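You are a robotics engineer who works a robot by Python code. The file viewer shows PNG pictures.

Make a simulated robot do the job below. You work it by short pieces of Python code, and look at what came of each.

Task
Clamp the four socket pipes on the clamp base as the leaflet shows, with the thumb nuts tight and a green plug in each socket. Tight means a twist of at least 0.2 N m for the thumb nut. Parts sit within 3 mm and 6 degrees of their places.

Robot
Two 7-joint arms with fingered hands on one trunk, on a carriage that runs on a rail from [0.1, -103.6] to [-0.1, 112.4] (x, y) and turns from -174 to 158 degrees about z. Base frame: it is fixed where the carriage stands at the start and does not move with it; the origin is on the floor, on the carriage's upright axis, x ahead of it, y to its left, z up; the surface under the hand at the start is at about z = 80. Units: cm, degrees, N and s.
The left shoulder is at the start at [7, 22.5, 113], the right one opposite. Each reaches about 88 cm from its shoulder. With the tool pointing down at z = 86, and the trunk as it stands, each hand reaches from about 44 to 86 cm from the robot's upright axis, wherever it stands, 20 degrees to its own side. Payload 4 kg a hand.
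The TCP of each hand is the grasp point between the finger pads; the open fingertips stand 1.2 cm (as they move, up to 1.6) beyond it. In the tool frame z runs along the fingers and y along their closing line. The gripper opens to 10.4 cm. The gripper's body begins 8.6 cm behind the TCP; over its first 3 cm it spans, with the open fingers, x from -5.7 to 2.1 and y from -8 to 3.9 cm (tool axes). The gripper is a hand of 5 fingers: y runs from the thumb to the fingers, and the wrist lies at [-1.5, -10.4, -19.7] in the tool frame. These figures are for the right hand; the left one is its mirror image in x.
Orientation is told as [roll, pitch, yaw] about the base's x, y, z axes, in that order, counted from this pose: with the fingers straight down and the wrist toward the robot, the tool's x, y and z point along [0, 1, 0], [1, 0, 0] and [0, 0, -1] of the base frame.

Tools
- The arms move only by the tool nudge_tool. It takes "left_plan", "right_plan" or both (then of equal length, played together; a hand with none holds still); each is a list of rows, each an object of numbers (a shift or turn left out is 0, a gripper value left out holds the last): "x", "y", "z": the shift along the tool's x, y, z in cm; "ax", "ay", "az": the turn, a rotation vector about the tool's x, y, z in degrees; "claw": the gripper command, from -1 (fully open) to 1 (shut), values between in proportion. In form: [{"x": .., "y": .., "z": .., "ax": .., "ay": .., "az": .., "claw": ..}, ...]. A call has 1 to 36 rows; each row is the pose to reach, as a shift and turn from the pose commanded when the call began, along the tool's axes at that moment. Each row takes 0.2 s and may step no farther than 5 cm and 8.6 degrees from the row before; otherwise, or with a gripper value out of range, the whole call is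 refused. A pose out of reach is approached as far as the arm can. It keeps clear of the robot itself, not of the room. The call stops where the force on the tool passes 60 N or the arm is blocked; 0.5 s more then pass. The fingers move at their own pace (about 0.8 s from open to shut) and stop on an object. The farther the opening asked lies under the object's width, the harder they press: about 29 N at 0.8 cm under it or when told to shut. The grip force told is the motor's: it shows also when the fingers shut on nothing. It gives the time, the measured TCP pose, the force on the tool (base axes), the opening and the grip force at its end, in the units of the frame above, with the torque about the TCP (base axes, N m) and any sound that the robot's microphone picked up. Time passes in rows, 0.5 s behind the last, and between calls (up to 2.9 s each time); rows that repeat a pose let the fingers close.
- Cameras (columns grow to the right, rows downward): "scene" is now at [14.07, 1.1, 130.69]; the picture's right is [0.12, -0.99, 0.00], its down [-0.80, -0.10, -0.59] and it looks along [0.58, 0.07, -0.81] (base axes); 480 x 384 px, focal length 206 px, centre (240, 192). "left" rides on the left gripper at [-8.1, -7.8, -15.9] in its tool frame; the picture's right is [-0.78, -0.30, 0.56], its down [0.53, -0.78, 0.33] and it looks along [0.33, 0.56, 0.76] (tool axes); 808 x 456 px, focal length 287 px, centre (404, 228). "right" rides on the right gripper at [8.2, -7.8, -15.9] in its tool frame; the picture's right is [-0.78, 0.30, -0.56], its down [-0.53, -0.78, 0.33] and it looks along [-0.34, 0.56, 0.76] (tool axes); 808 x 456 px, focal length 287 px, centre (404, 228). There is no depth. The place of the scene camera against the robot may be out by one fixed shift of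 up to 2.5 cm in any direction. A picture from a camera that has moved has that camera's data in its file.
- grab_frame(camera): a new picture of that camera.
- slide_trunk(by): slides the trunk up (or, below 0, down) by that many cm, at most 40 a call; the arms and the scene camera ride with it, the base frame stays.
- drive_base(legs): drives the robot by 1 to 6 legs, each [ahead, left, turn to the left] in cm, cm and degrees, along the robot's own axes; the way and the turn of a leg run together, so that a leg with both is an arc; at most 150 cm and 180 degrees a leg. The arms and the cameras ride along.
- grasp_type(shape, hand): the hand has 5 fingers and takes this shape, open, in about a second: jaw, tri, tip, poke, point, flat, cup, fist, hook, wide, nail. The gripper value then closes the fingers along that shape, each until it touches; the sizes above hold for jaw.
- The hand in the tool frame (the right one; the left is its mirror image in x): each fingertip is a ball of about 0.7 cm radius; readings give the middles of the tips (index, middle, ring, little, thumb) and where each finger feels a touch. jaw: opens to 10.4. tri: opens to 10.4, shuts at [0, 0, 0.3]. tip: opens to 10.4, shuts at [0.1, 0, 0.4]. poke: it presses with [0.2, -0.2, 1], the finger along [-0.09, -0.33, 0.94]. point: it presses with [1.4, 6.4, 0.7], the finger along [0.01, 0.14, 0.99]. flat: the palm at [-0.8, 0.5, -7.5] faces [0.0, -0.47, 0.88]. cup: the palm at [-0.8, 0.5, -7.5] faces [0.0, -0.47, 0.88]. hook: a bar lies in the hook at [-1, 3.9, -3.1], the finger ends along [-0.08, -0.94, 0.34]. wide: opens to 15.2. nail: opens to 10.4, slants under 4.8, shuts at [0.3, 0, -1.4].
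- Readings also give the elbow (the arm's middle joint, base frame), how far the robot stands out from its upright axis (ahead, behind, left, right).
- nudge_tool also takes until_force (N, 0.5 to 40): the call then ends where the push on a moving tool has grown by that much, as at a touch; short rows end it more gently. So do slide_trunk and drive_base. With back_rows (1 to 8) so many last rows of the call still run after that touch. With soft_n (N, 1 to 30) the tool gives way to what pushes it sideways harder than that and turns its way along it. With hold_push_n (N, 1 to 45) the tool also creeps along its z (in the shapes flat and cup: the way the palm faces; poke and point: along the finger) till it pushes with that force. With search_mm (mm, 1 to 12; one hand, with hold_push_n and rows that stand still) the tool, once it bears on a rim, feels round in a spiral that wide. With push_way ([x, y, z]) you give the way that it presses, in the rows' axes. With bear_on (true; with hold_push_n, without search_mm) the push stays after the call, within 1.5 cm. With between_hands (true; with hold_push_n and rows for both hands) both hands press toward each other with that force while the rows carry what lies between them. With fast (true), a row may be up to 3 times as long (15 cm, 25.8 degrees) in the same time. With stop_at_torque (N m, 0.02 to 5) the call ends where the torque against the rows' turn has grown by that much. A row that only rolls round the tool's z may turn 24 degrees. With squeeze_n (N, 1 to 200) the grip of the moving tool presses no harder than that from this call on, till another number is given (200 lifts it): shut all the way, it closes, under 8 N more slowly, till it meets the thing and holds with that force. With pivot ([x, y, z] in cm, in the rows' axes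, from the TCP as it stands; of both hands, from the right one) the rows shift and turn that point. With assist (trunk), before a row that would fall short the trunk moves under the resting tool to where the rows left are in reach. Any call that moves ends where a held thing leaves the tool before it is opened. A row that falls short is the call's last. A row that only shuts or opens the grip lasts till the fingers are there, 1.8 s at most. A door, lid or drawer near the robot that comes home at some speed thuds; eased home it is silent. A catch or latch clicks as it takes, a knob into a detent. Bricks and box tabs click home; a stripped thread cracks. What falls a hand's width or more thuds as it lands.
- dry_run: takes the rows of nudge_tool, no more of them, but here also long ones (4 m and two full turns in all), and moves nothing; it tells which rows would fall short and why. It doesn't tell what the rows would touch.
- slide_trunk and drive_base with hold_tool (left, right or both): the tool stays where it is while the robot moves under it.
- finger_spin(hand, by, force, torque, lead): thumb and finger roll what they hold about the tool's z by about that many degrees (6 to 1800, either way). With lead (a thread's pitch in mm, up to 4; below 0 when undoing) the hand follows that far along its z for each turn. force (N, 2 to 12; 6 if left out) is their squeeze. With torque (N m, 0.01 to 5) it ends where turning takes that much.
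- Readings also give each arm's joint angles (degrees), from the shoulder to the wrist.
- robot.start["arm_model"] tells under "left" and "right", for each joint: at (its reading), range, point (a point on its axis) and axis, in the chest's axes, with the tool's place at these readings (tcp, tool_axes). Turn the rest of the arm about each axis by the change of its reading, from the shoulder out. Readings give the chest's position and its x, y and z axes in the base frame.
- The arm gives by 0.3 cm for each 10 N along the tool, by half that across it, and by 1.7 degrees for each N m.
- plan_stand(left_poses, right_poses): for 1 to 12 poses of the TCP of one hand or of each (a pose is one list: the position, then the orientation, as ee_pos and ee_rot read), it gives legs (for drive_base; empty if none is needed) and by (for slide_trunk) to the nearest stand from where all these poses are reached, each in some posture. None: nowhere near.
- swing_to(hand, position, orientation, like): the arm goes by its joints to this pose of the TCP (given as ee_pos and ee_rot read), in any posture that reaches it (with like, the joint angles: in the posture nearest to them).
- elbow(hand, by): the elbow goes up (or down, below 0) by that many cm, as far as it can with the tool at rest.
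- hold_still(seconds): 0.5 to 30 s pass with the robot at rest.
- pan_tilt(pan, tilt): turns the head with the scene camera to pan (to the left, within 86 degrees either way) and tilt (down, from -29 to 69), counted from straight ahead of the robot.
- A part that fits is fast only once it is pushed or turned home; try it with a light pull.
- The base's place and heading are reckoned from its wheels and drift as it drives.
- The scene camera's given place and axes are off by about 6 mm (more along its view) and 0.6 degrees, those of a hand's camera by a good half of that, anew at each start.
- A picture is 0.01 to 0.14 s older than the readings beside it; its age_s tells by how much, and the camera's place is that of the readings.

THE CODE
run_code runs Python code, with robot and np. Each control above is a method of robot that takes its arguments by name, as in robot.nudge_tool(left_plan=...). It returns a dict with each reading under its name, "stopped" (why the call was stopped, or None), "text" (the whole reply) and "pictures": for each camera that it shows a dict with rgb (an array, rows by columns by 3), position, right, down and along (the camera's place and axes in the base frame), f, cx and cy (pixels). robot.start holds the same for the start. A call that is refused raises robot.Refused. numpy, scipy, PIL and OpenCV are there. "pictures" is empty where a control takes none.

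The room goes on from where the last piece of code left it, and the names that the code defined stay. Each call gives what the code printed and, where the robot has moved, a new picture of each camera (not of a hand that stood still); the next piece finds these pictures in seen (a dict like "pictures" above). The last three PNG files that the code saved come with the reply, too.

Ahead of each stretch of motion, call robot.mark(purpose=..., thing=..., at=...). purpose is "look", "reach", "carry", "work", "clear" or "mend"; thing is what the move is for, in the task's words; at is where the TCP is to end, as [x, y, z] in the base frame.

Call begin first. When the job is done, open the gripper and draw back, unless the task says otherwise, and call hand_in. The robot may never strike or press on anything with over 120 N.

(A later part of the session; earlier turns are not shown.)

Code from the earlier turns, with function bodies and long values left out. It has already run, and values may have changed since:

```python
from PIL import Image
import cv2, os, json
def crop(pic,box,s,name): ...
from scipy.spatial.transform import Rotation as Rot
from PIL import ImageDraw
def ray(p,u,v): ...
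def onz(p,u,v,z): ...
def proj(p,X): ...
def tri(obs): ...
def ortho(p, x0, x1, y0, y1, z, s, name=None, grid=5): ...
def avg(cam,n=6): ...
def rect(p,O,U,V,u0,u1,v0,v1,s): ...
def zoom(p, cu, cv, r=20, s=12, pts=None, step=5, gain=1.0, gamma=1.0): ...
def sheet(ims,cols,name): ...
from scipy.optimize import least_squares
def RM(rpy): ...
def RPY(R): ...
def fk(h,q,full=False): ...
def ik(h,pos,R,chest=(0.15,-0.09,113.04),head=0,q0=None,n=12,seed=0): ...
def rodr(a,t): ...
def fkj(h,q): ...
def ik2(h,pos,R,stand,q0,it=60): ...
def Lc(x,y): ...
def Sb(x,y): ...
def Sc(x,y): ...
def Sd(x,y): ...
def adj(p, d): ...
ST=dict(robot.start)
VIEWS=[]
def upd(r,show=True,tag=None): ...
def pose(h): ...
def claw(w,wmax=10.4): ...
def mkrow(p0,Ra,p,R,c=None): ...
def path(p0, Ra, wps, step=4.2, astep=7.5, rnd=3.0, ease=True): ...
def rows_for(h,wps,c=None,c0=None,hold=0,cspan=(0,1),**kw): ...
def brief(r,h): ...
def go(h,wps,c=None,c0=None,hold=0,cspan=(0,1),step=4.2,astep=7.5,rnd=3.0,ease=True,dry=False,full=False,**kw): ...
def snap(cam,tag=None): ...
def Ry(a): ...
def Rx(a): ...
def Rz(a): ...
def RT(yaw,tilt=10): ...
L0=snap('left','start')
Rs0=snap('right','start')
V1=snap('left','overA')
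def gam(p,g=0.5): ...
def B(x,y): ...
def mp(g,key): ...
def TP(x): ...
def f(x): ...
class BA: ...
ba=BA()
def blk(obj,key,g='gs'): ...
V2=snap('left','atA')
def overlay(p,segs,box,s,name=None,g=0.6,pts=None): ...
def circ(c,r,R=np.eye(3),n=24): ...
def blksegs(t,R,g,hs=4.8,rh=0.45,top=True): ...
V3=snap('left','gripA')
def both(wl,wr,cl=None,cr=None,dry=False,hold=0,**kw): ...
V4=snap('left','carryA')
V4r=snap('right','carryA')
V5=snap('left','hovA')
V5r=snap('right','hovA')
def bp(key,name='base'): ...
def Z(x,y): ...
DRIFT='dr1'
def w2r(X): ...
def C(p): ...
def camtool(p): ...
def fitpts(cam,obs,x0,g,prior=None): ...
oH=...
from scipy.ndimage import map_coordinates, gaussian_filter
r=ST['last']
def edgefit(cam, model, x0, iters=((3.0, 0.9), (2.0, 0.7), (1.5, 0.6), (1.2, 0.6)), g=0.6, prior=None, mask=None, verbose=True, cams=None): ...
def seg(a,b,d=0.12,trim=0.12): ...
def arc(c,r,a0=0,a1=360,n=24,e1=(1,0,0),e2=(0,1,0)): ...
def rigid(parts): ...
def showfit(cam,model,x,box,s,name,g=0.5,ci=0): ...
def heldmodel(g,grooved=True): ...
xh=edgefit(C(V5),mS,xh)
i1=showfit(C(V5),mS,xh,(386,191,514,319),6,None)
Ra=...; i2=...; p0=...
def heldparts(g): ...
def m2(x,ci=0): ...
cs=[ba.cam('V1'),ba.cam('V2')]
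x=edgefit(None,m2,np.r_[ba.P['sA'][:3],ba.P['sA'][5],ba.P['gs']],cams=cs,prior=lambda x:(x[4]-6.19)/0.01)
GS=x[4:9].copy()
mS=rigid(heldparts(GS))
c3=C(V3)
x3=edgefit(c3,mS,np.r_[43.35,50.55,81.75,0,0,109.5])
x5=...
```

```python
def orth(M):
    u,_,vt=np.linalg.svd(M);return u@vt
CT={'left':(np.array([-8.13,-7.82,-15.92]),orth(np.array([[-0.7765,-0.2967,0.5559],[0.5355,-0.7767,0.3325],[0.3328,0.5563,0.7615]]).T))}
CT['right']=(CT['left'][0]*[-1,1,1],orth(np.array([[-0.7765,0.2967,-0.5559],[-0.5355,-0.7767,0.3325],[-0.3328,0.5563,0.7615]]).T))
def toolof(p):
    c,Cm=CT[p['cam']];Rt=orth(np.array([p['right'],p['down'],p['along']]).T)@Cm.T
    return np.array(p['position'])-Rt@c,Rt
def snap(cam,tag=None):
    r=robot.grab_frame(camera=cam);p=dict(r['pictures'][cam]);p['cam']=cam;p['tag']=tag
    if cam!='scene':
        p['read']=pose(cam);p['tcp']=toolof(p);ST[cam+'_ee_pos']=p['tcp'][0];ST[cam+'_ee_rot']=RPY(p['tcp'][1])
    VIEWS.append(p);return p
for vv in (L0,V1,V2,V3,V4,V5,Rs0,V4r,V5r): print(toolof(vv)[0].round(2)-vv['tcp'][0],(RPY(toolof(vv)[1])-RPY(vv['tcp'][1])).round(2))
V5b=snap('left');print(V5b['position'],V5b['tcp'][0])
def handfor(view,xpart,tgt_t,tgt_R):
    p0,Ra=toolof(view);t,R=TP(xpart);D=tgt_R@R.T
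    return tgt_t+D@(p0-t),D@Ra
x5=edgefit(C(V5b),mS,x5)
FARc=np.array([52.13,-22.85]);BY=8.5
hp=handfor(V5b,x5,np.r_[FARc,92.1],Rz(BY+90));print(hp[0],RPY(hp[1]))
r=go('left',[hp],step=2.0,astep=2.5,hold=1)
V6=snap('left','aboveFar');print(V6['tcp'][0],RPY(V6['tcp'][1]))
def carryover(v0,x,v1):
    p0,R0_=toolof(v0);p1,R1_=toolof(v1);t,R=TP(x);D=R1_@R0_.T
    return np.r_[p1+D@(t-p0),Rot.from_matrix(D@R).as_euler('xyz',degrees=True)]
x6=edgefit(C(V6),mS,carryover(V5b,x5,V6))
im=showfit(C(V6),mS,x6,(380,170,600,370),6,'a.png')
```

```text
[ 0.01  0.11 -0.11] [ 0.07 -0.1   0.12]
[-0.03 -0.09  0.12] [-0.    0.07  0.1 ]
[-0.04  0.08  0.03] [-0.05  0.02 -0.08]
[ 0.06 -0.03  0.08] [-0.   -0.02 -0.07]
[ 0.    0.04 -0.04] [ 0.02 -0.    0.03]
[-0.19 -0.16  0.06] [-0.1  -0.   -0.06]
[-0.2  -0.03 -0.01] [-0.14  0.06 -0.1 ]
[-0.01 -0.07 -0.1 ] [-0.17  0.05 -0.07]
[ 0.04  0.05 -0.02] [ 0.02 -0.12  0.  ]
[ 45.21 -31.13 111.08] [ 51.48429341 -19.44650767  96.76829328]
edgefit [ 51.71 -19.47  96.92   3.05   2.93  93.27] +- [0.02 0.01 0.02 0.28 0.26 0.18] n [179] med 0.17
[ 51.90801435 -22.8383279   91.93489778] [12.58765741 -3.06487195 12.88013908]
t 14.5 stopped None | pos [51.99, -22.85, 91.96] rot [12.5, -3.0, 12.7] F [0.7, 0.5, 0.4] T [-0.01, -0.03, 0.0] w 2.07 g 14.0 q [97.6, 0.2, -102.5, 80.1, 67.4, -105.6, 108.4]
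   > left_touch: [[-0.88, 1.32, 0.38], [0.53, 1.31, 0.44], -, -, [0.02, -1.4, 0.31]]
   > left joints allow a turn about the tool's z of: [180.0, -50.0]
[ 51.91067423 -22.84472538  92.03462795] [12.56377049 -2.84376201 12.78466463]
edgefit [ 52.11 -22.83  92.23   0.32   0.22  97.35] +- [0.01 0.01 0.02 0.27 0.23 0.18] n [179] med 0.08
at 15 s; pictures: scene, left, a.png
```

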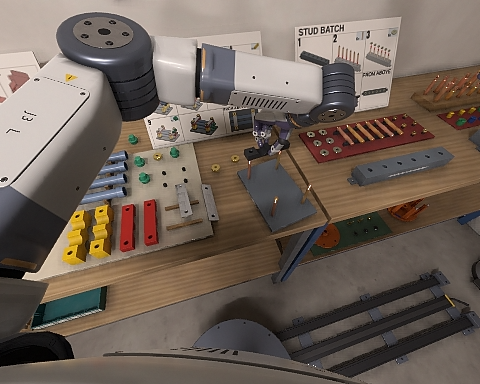

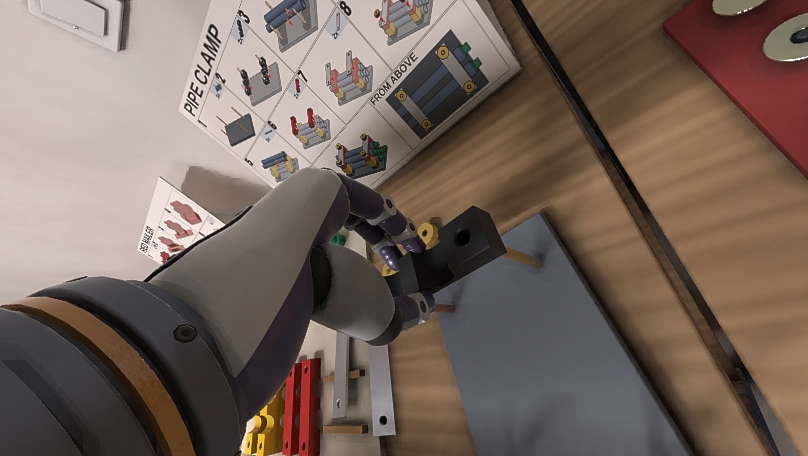

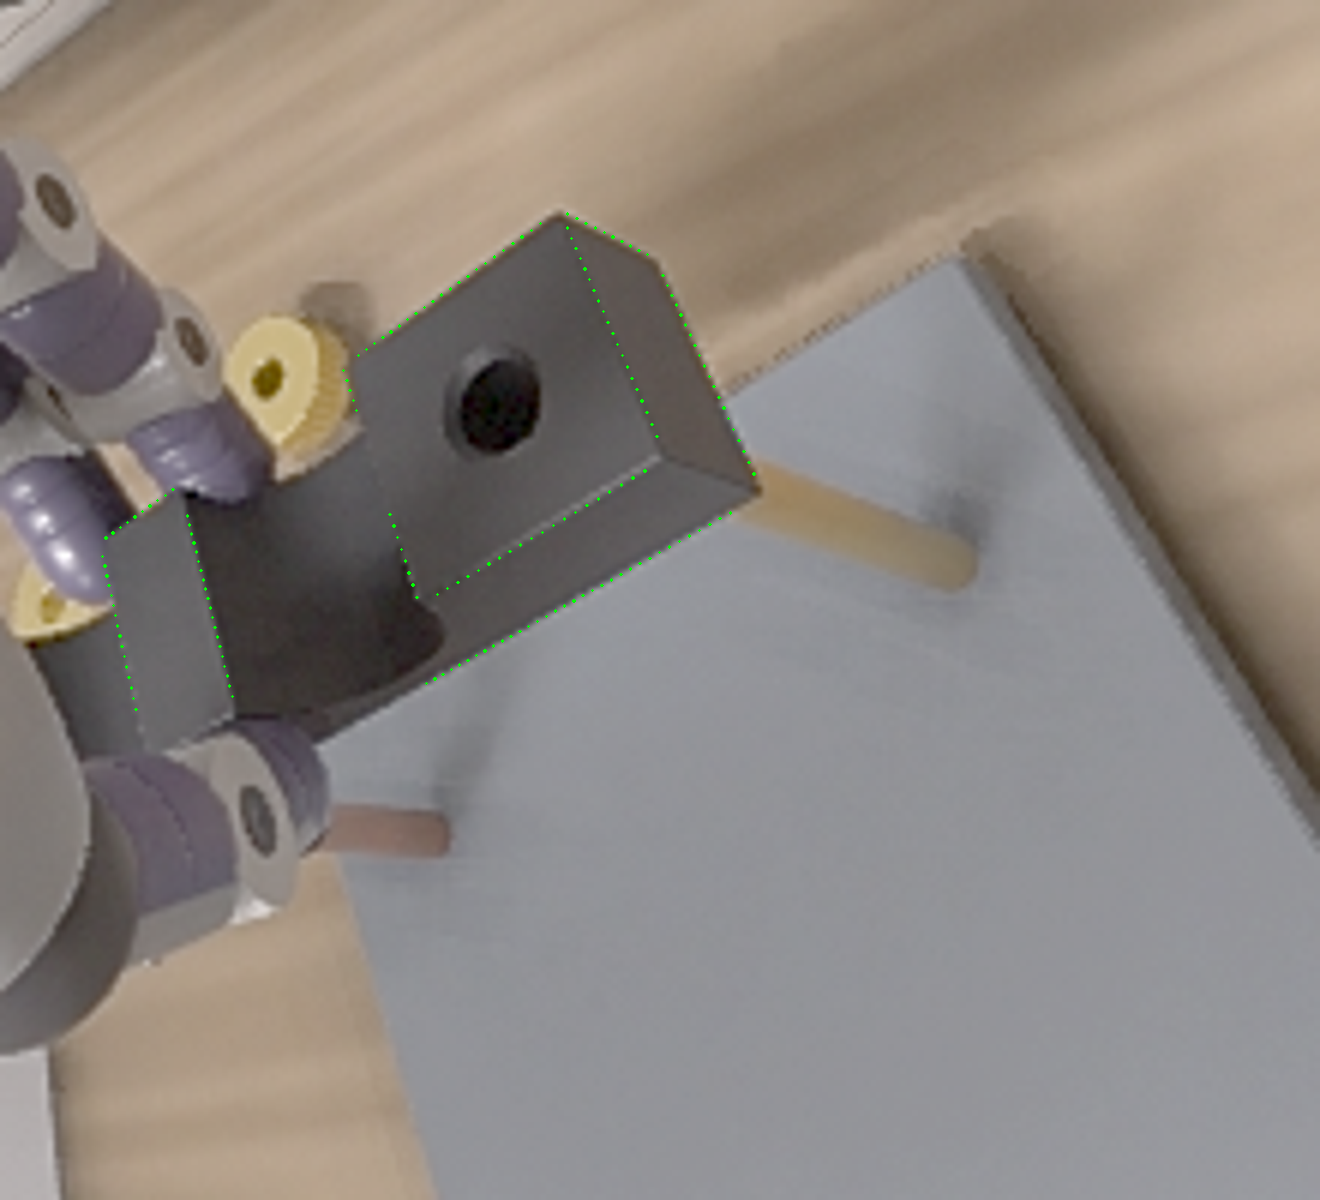

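```python
GB=dict(L=10.92,W=6.93,a=6.95,hs=4.8,h=8.38,r=0.39)
def cylsil(cam,a,b,r,n=20):
    a=np.array(a,float);b=np.array(b,float);t=(b-a)/np.linalg.norm(b-a);out=[]
    d=np.array(cam['position'])-a;d-=t*(d@t);D=np.linalg.norm(d);d/=D;e=np.cross(t,d);s=np.linspace(0,1,n)[:,None]
    for sg in(1,-1): out.append((a+s*(b-a)+r*(r/D*d+sg*np.sqrt(1-(r/D)**2)*e),np.tile(t,(n,1))))
    return out
def cat(parts): return np.concatenate([p[0] for p in parts]),np.concatenate([p[1] for p in parts])
def studxy(x,k):
    return x[:3]+Rz(x[3])@[GB['a']*(1 if k[0]=='F' else -1),GB['hs']*(1 if k[1]=='L' else -1),0]
def basemodel(cam,studs,edges=('F','R','L'),tops=()):
    def m(x):
        parts=[];R=Rz(x[3]);Lh,Wh=GB['L'],GB['W']
        for e in edges:
            a,b={'F':((Lh,-Wh,0),(Lh,Wh,0)),'R':((-Lh,-Wh,0),(Lh,-Wh,0)),'L':((-Lh,Wh,0),(Lh,Wh,0)),'N':((-Lh,-Wh,0),(-Lh,Wh,0))}[e]
            P_,T_=seg(a,b,0.3,0.3);parts.append((x[:3]+P_@R.T,T_@R.T))
        for k,(z0,z1) in studs.items():
            s=studxy(x,k);parts+=cylsil(cam,s+[0,0,z0],s+[0,0,z1],GB['r'],int((z1-z0)*6))
        return cat(parts)
    return m
def polymask(*polys):
    from matplotlib.path import Path
    return lambda uv:~np.any([Path(p).contains_points(uv) for p in polys],0)
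def inpoly(uv,poly):
    return np.array([cv2.pointPolygonTest(np.array(poly,np.float32),(float(a),float(b)),False)>=0 for a,b in uv])
HANDPOLY=[(0,300),(150,270),(290,160),(345,165),(400,195),(430,250),(442,320),(390,352),(310,330),(250,456),(0,456)]
HELDPOLY=[(380,270),(435,225),(473,198),(493,208),(513,252),(430,300),(380,300)]
mk=lambda uv:~(inpoly(uv,HANDPOLY)|inpoly(uv,HELDPOLY))
xb=np.r_[w2r(ba.P['base'][:3]),ba.P['base'][3]-ba.P['dr1'][2]];print(xb.round(2))
for vv,st in((V5b,{'FR':(0.4,8),'FL':(0.4,8),'NR':(0.3,4)}),(V6,{'FR':(0.4,8),'FL':(0.4,8)})):
    c=C(vv);mB=basemodel(c,st)
    x=edgefit(c,mB,xb,mask=mk,prior=lambda x:(x[2]-81.27)/0.01)
    print([studxy(x,k)[:2].round(2) for k in('FL','FR')])
    x=edgefit(c,mB,xb,mask=mk)
    print([studxy(x,k)[:2].round(2) for k in('FL','FR')])
showfit(c,mB,x,(400,180,720,456),4,'a.png')
t,R=TP(x6);print('holes',[(t+R@[s*4.8,0,-GS[2]]).round(2) for s in(1,-1)])
```

```text
[ 45.25 -23.89  81.3    8.51]
edgefit [ 45.24 -23.94  81.51   8.52] +- [0.01 0.   0.02 0.05] n [363] med 0.29
[array([ 51.4 , -18.16]), array([ 52.82, -27.65])]
edgefit [ 45.24 -23.94  81.51   8.52] +- [0.01 0.   0.02 0.05] n [363] med 0.3
[array([ 51.4 , -18.16]), array([ 52.82, -27.65])]
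edgefit [ 45.33 -23.86  81.49   8.68] +- [0.01 0.01 0.02 0.06] n [177] med 0.2
[array([ 51.47, -18.07]), array([ 52.92, -27.56])]
edgefit [ 45.32 -23.86  81.5    8.68] +- [0.01 0.01 0.02 0.06] n [177] med 0.2
[array([ 51.47, -18.07]), array([ 52.92, -27.56])]
holes [array([ 51.48, -18.07,  90.5 ]), array([ 52.71, -27.59,  90.54])]
at 15 s; pictures: a.png
```

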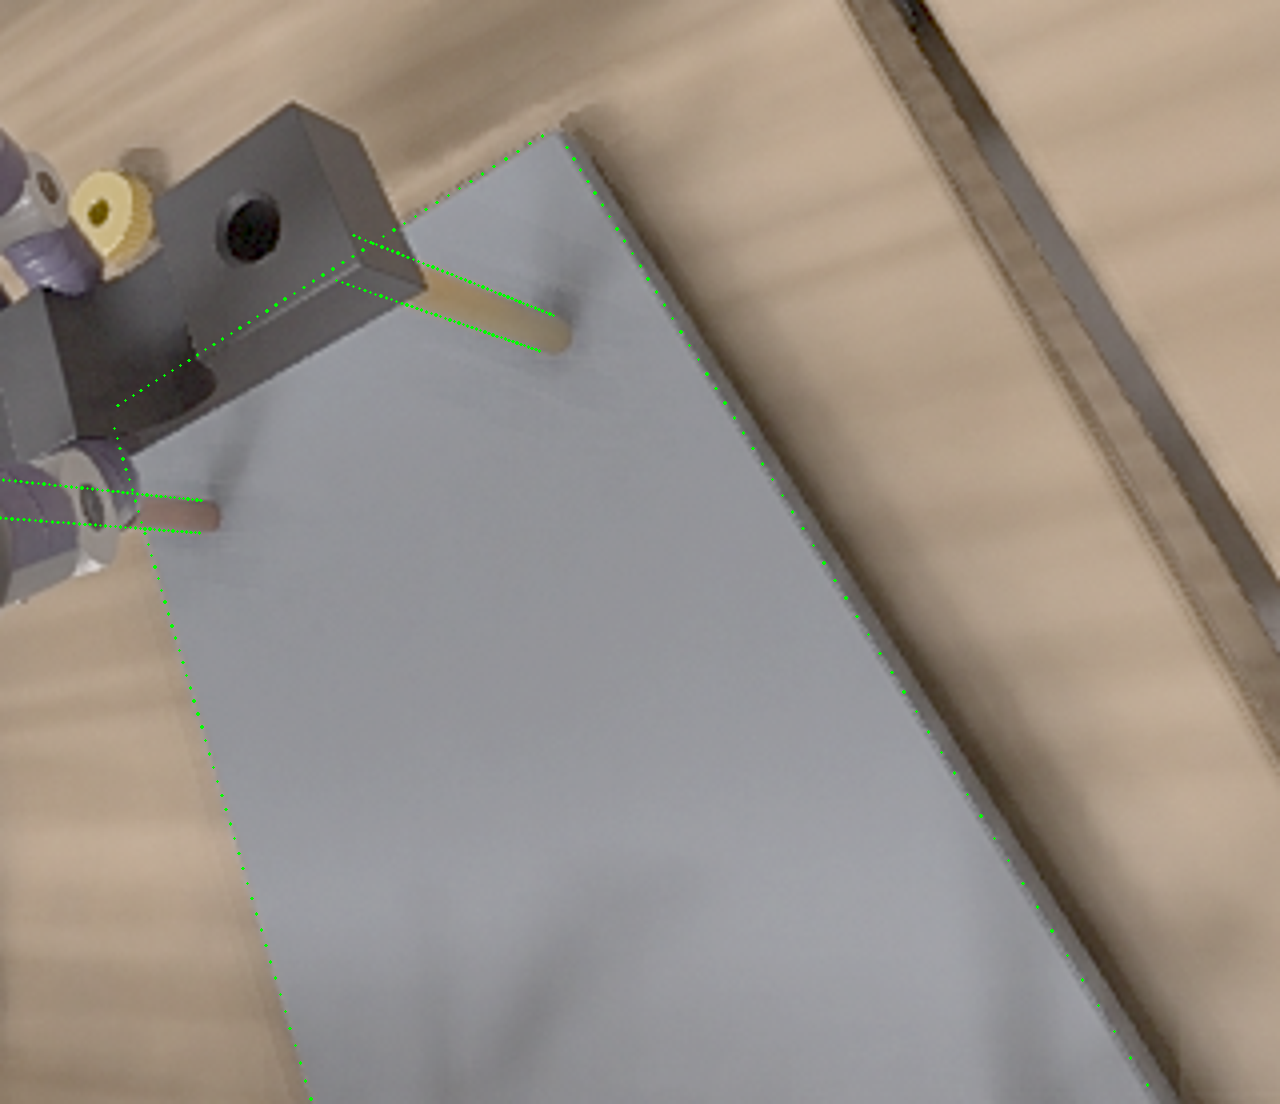

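```python
FARc=np.array([52.19,-22.83]);BY=8.55
h1=handfor(V6,x6,np.r_[FARc,91.8],Rz(BY+90));h2=(h1[0]-[0,0,2.6],h1[1])
r=go('left',[h1,h2],step=0.45,astep=1.2,rnd=0.1,ease=False,until_force=4)
V7=snap('left','onFar');x7=edgefit(C(V7),mS,carryover(V6,x6,V7))
im=showfit(C(V7),mS,x7,(380,170,600,370),6,'a.png')
```

```text
t 16.3 stopped None | pos [52.18, -22.75, 88.88] rot [12.7, -3.7, 13.9] F [0.5, 1.2, -0.6] T [0.03, -0.03, -0.02] w 2.07 g 13.9 q [94.7, -0.8, -105.1, 78.8, 65.7, -104.0, 110.9]
   > left_touch: [[-0.92, 1.3, 0.36], [0.6, 1.41, 0.57], -, -, [-0.12, -1.38, 0.28]]
   > left joints allow a turn about the tool's z of: [180.0, -50.0]
edgefit [ 52.23 -22.75  89.13  -0.49  -1.11  98.81] +- [0.01 0.01 0.02 0.29 0.24 0.19] n [178] med 0.08
at 16 s; pictures: scene, left, a.png
```

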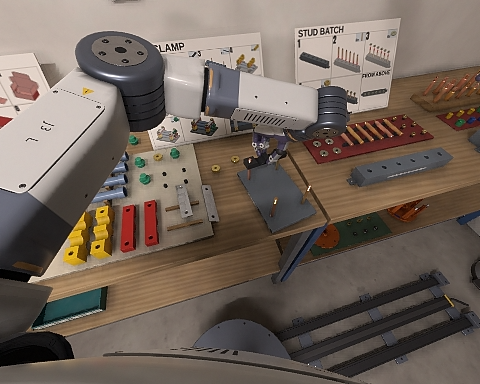

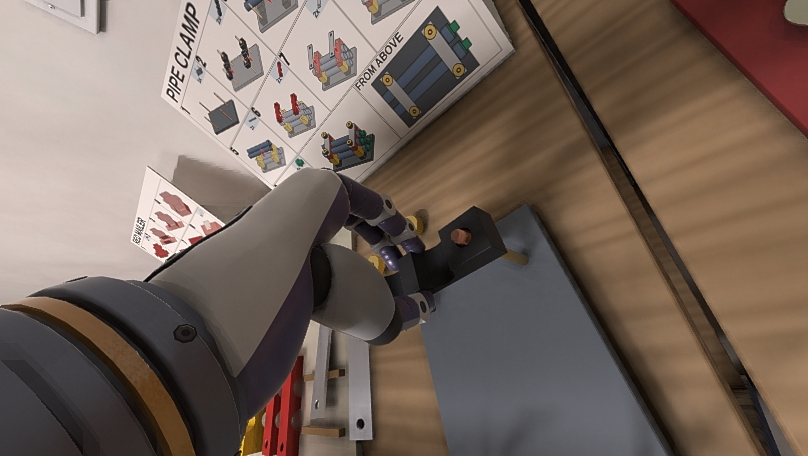

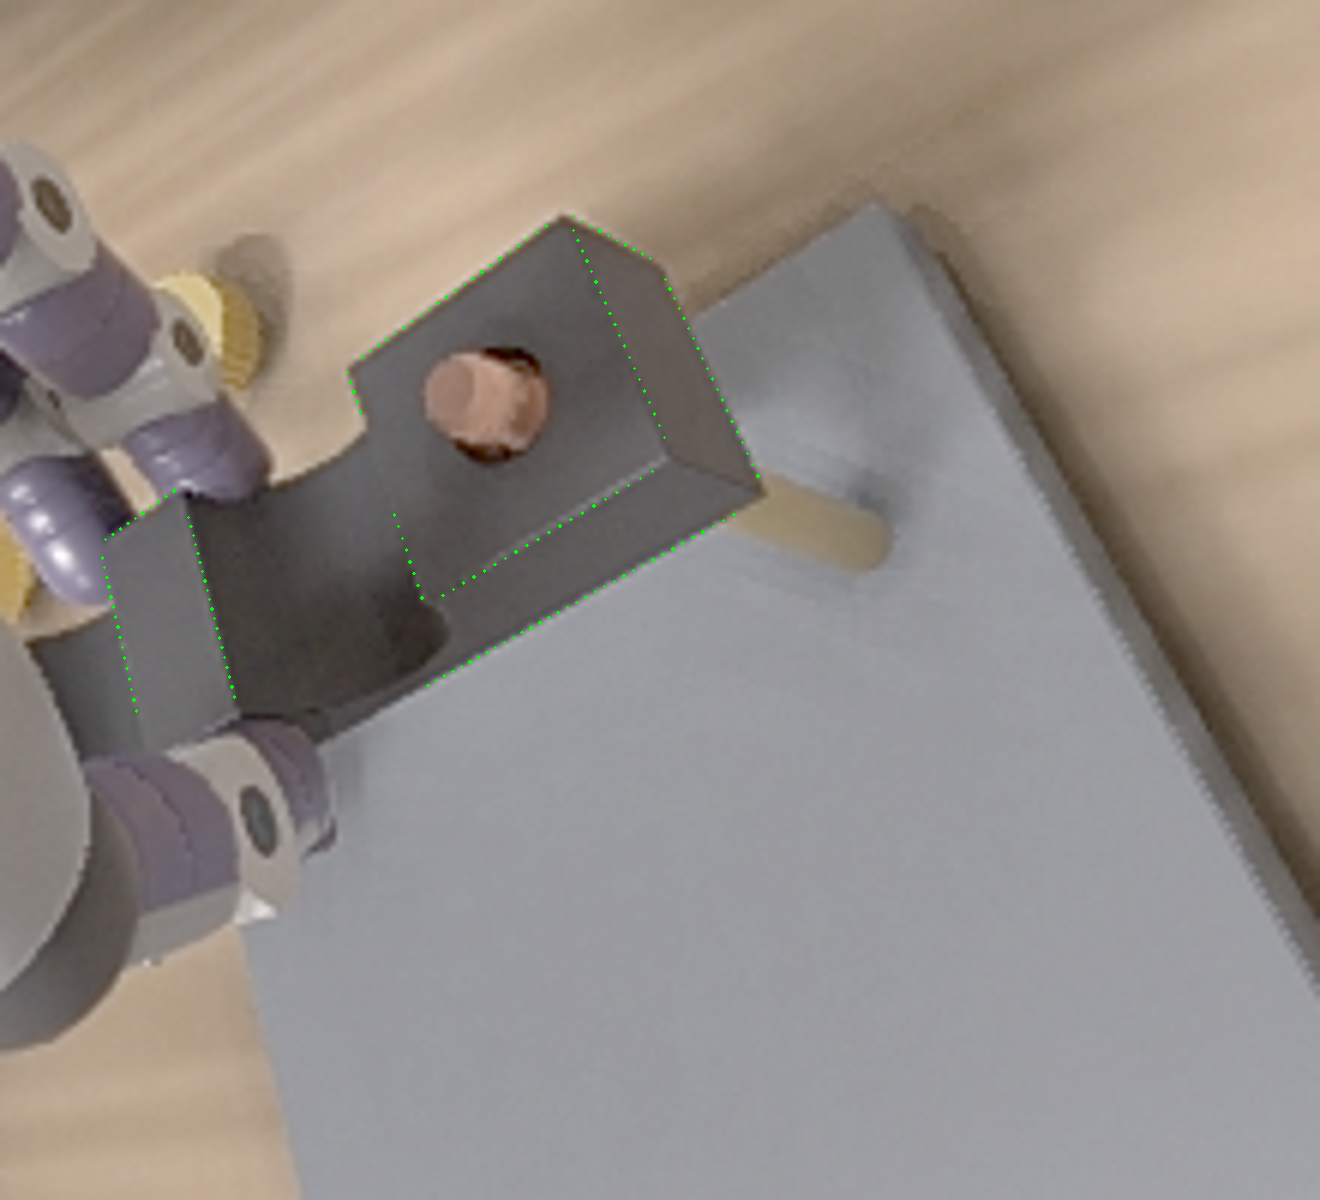

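```python
h1=handfor(V7,x7,np.r_[FARc,88.2],Rz(BY+90));h2=(h1[0]-[0,0,5.5],h1[1])
r=go('left',[h1,h2],step=0.5,astep=1.2,rnd=0.1,ease=False,until_force=4)
V8=snap('left','seatFar');x8=edgefit(C(V8),mS,carryover(V7,x7,V8))
im=showfit(C(V8),mS,x8,(300,150,600,390),4.5,'a.png')
```

```text
t 19.4 stopped stopped in row 13 (left hand): the force on the tool changed by as much as was asked; the commanded pose now lies on the row's line, as far along as the tool got | pos [52.16, -22.95, 83.34] rot [11.8, -3.1, 14.0] F [0.2, 3.5, -0.5] T [0.02, 0.0, 0.02] w 1.98 g 20.1 q [88.9, -1.2, -107.2, 77.0, 61.3, -100.4, 113.0]
   > left_touch: [[-0.75, 1.34, 0.4], [0.67, 1.44, 0.53], -, -, [0.05, -1.41, 0.37]]
   > left joints allow a turn about the tool's z of: [180.0, -50.0]
   > stopped in row 13 (left hand): the force on the tool changed by as much as was asked; the commanded pose now lies on the row's line, as far along as the tool got
edgefit [ 52.28 -22.64  83.58   0.27  -0.69  98.65] +- [0.02 0.02 0.02 0.29 0.29 0.2 ] n [175] med 0.13
at 19 s; pictures: scene, left, a.png
```

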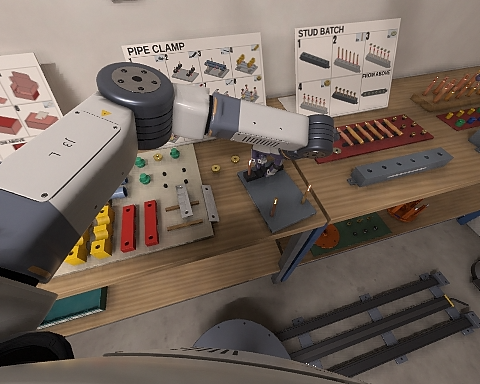

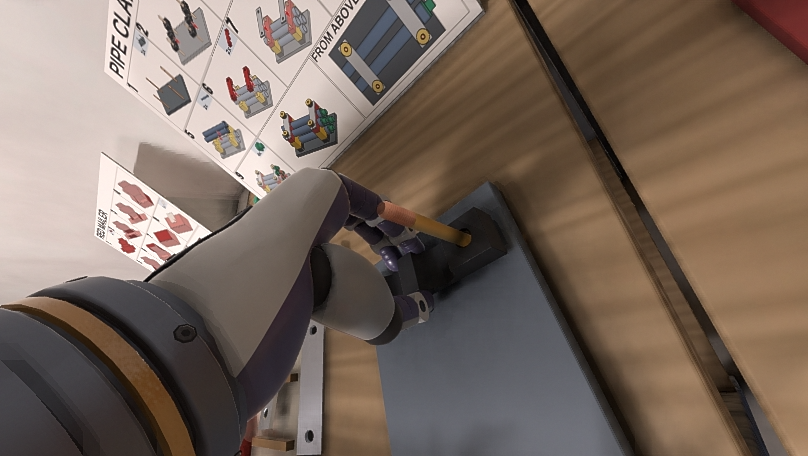

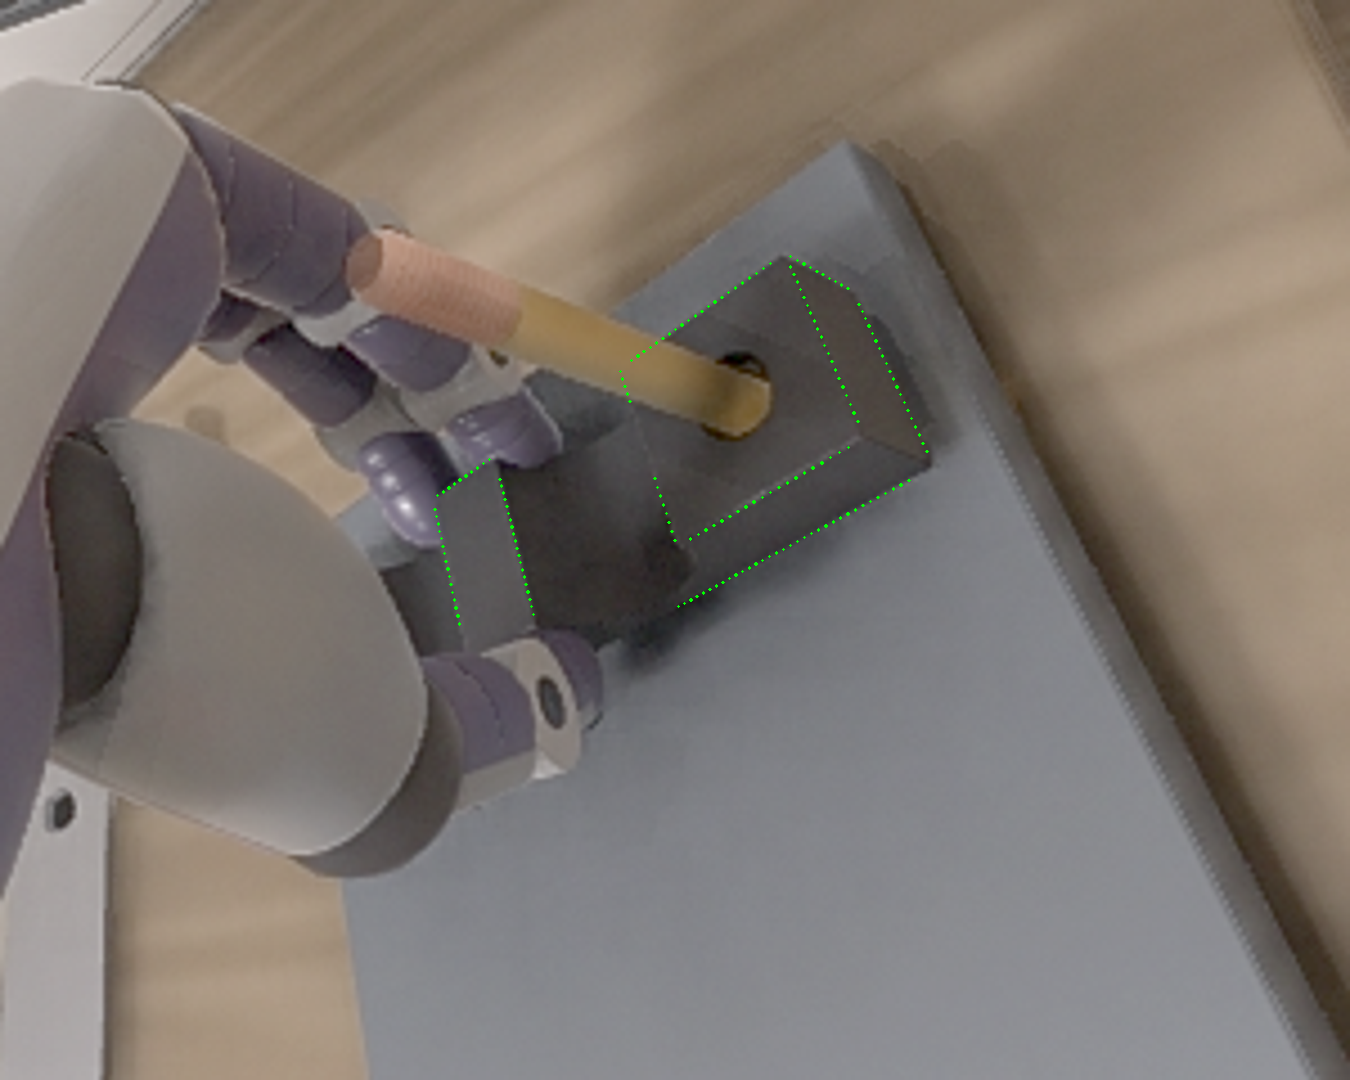

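```python
p0,Ra=pose('left');print(p0)
r=go('left',[(p0+[0,0.12,-0.2],Ra),(p0+[0,0.12,-0.85],Ra)],step=0.3,rnd=0.05,ease=False,until_force=4)
V9=snap('left','seatFar');x9=edgefit(C(V9),mS,carryover(V8,x8,V9));print(V9['tcp'][0])
```

```text
[ 52.11031319 -22.6997985   83.38827754]
t 20.7 stopped stopped in row 3 (left hand): the force on the tool changed by as much as was asked; the commanded pose now lies on the row's line, as far along as the tool got | pos [52.04, -22.73, 82.85] rot [11.6, -3.0, 13.8] F [0.0, 1.4, 0.3] T [0.01, -0.05, -0.03] w 2.09 g 16.8 q [88.4, -1.1, -107.4, 77.1, 60.8, -100.2, 113.3]
   > left_touch: [[-0.87, 1.38, 0.38], [0.59, 1.39, 0.57], -, -, [-0.1, -1.37, 0.24]]
   > left joints allow a turn about the tool's z of: [180.0, -50.0]
   > stopped in row 3 (left hand): the force on the tool changed by as much as was asked; the commanded pose now lies on the row's line, as far along as the tool got
edgefit [ 5.226e+01 -2.275e+01  8.301e+01 -4.000e-02 -6.000e-02  9.868e+01] +- [0.02 0.02 0.02 0.28 0.26 0.2 ] n [161] med 0.09
[ 52.07888526 -22.79139022  82.83320993]
at 21 s; pictures: scene, left
```

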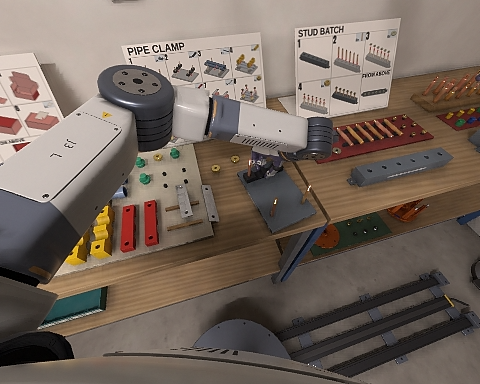

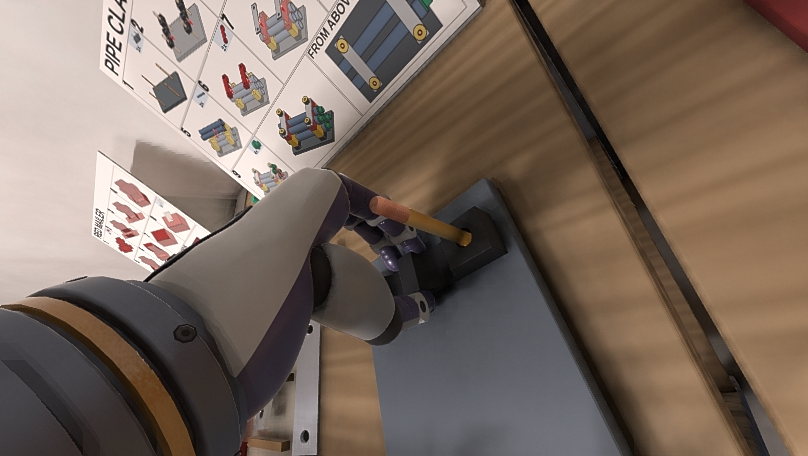

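```python
np.set_printoptions(suppress=True,linewidth=170)
sheet([zoom(V2,438,95,36,8),zoom(V1,465,140,36,8)],2,'a.png')
c1,c2=ba.cam('V1'),ba.cam('V2')
print('box NR bottom',onz(c1,475.7,163.5,80.02).round(2))
def RB(yaw,phi,tilt=10):
    # phi: lean about the part's long axis (tool x); positive lowers the thumb
    return RM((0,0,yaw))@Rx(phi)@Ry(tilt)
Rb=RB(-93.5,-13);print(Rb.round(2),RPY(Rb))
p0,Ra=pose('left')
wps=[(p0+[0,0,10],Ra),((52,-10,97),RT(0)),((53,28,96),RT(-70)),((54.7,44.8,88),Rb)]
go('left',wps,dry=True);
```

```text
box NR bottom [55.18 46.96 80.02]
[[ 0.99 -0.06  0.16]
 [-0.02 -0.97 -0.23]
 [ 0.17  0.22 -0.96]] [ 10.  -13.  -93.5]
21 every row is in reach
left fingertips at the last pose, as now bent (base frame): [[53.9, 43.1, 87.9], [55.6, 43.0, 88.3], [56.3, 46.6, 94.7], [57.4, 46.9, 95.4], [55.0, 46.6, 87.4]]
at 21 s; pictures: scene, a.png
```

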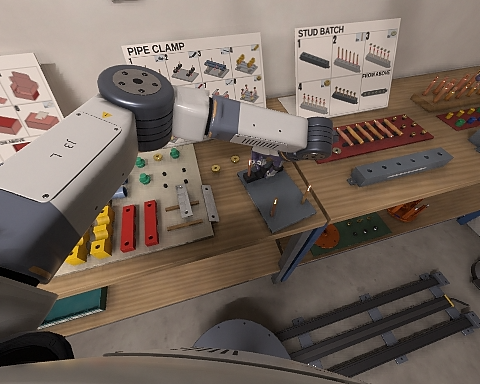

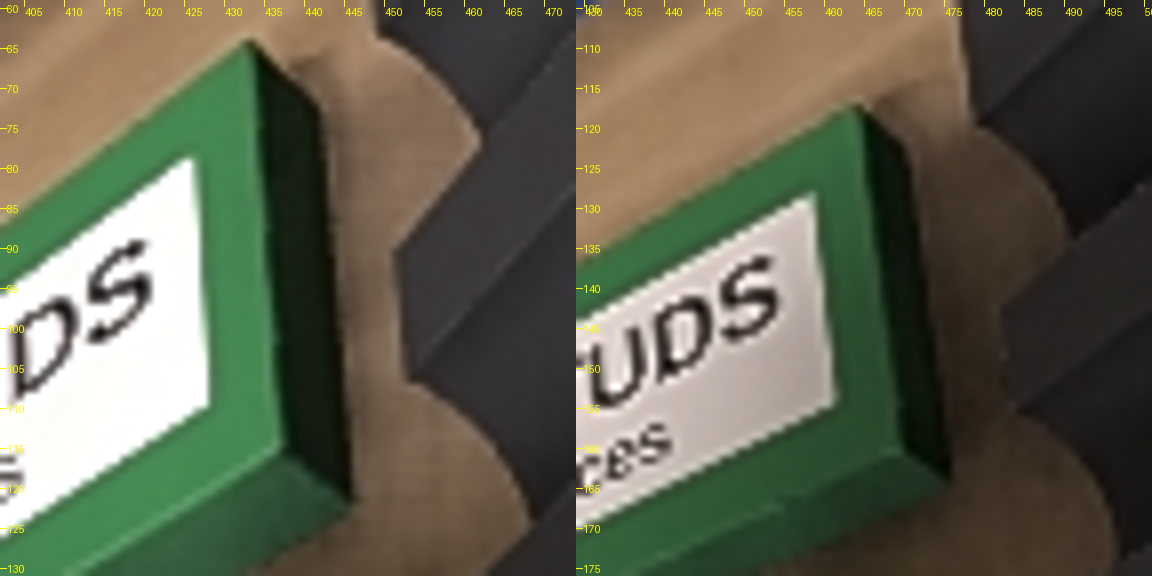

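```python
robot.mark(purpose='clear',thing='black saddle',at=list(p0+[0,0,10]))
def release_and(h,w,wps,**kw):
    rows=[{'claw':claw(w)}]+rows_for(h,wps,c=claw(w),**kw)
    r=upd(robot.nudge_tool(**{h+'_plan':rows}),show=False);brief(r,h);return r
r=release_and('left',4.0,[(p0+[0,0,9.5],Ra)],step=3)
V10=snap('left','afterFar')
robot.mark(purpose='reach',thing='black saddle',at=[54.7,43.5,81.6])
r=go('left',[((52,-10,97),RT(0)),((53,28,96),RT(-70)),((54.7,44.6,87),Rb)],hold=1)
V11=snap('left','overB')
```

```text
t 23.2 stopped None | pos [52.09, -22.9, 92.41] rot [11.6, -3.0, 13.8] F [0.2, -0.8, 0.1] T [-0.03, 0.0, -0.01] w 4.02 g 0.1 q [96.2, 0.7, -100.6, 80.2, 65.6, -107.0, 109.1]
   > left joints allow a turn about the tool's z of: [190.0, -50.0]
t 27.6 stopped None | pos [54.77, 44.56, 86.95] rot [10.0, -12.9, -93.7] F [0.9, 0.6, -0.1] T [0.03, -0.01, -0.02] w 4.02 g 0.1 q [118.5, 104.3, -123.6, 67.3, 136.5, -89.0, -112.0]
   > left joints allow a turn about the tool's z of: [70.0, -90.0]
at 28 s; pictures: scene, left
```

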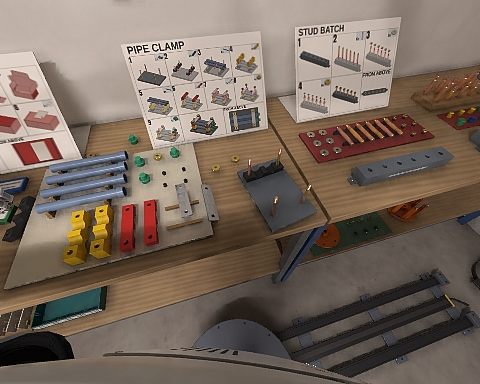

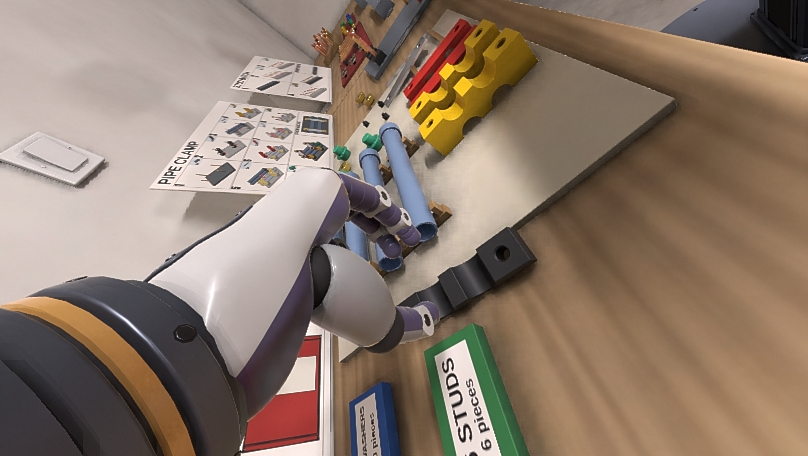

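```python
c=C(V11)
x0=np.r_[w2r(ba.P['sB'][:3]),ba.P['sB'][3:]]
xB=edgefit(c,mS,x0,iters=((5,1.2),(3,0.9),(2,0.7),(1.5,0.6),(1.2,0.6)));print(x0.round(2))
showfit(c,mS,xB,(380,190,580,370),6,'a.png')
print('mat NL',onz(c,675,98.5,80.82).round(2),w2r(ba.P['matNL']).round(2))
```

```text
edgefit [ 54.98  43.72  81.97 -20.68  -0.7   -2.76] +- [0.01 0.02 0.03 0.43 0.31 0.25] n [174] med 0.19
[ 54.88  43.75  82.15 -20.88  -0.29  -3.53]
mat NL [36.65 41.7  80.82] [36.58 41.68 80.83]
at 28 s; pictures: a.png
```

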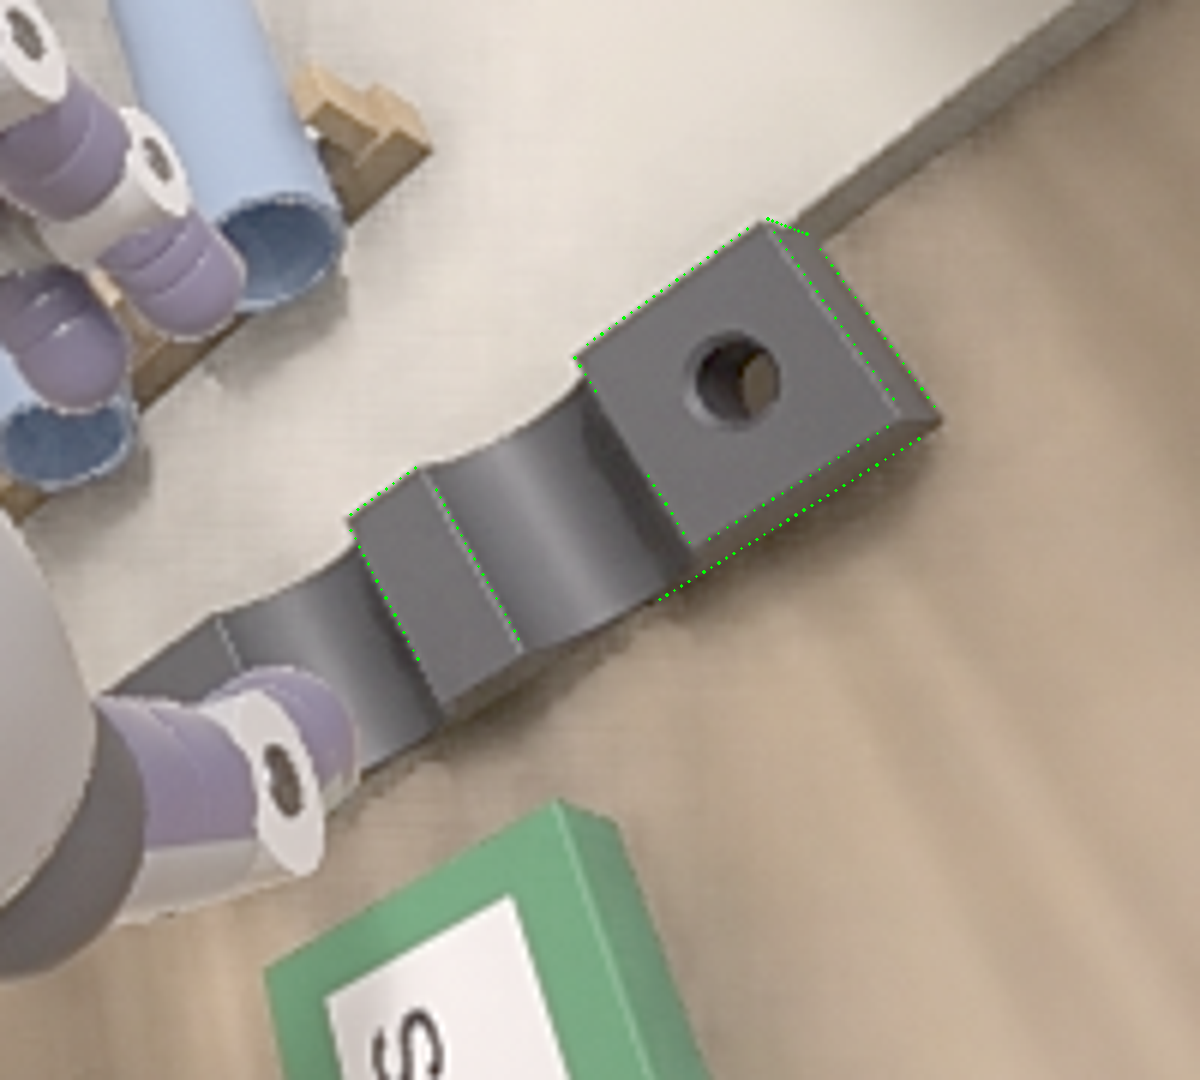

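```python
Rb=RB(-93.2,-13);tg=np.array([54.75,43.55,81.68])
r=go('left',[(tg+[0,0.45,1.6],Rb)],step=2.5)
r=go('left',[(tg,Rb)],step=0.5,ease=False,until_force=3)
V12=snap('left','atB');print(V12['tcp'][0])
xB2=edgefit(C(V12),mS,xB)
p0,Ra=pose('left')
overlay(C(V12),blksegs(*TP(xB2),GS),(330,170,560,360),6,'a.png',pts=p0+np.array(ST['left_fingertips'])@Ra.T)
```

```text
t 28.5 stopped None | pos [54.76, 43.94, 83.28] rot [9.8, -13.3, -93.2] F [-0.3, -0.6, 0.1] T [-0.01, 0.0, 0.01] w 4.02 g 0.1 q [118.3, 103.2, -131.6, 66.6, 141.2, -83.8, -117.0]
   > left joints allow a turn about the tool's z of: [70.0, -90.0]
t 29.9 stopped stopped in row 4 (left hand): the force on the tool changed by as much as was asked; the commanded pose now lies on the row's line, as far along as the tool got | pos [54.69, 43.7, 82.21] rot [9.9, -12.7, -93.1] F [0.3, -1.0, -0.1] T [0.02, -0.01, 0.02] w 3.97 g 0.1 q [118.0, 102.8, -133.5, 66.9, 142.0, -82.0, -118.1]
   > left_touch: [-, -, -, -, [0.01, -3.84, 0.16]]
   > left joints allow a turn about the tool's z of: [70.0, -90.0]
   > stopped in row 4 (left hand): the force on the tool changed by as much as was asked; the commanded pose now lies on the row's line, as far along as the tool got
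[54.73953855 43.65655374 82.14170002]
edgefit [ 54.95  43.68  81.96 -19.03  -0.47  -2.87] +- [0.01 0.02 0.02 0.36 0.22 0.21] n [175] med 0.16
at 30 s; pictures: scene, left, a.png
```

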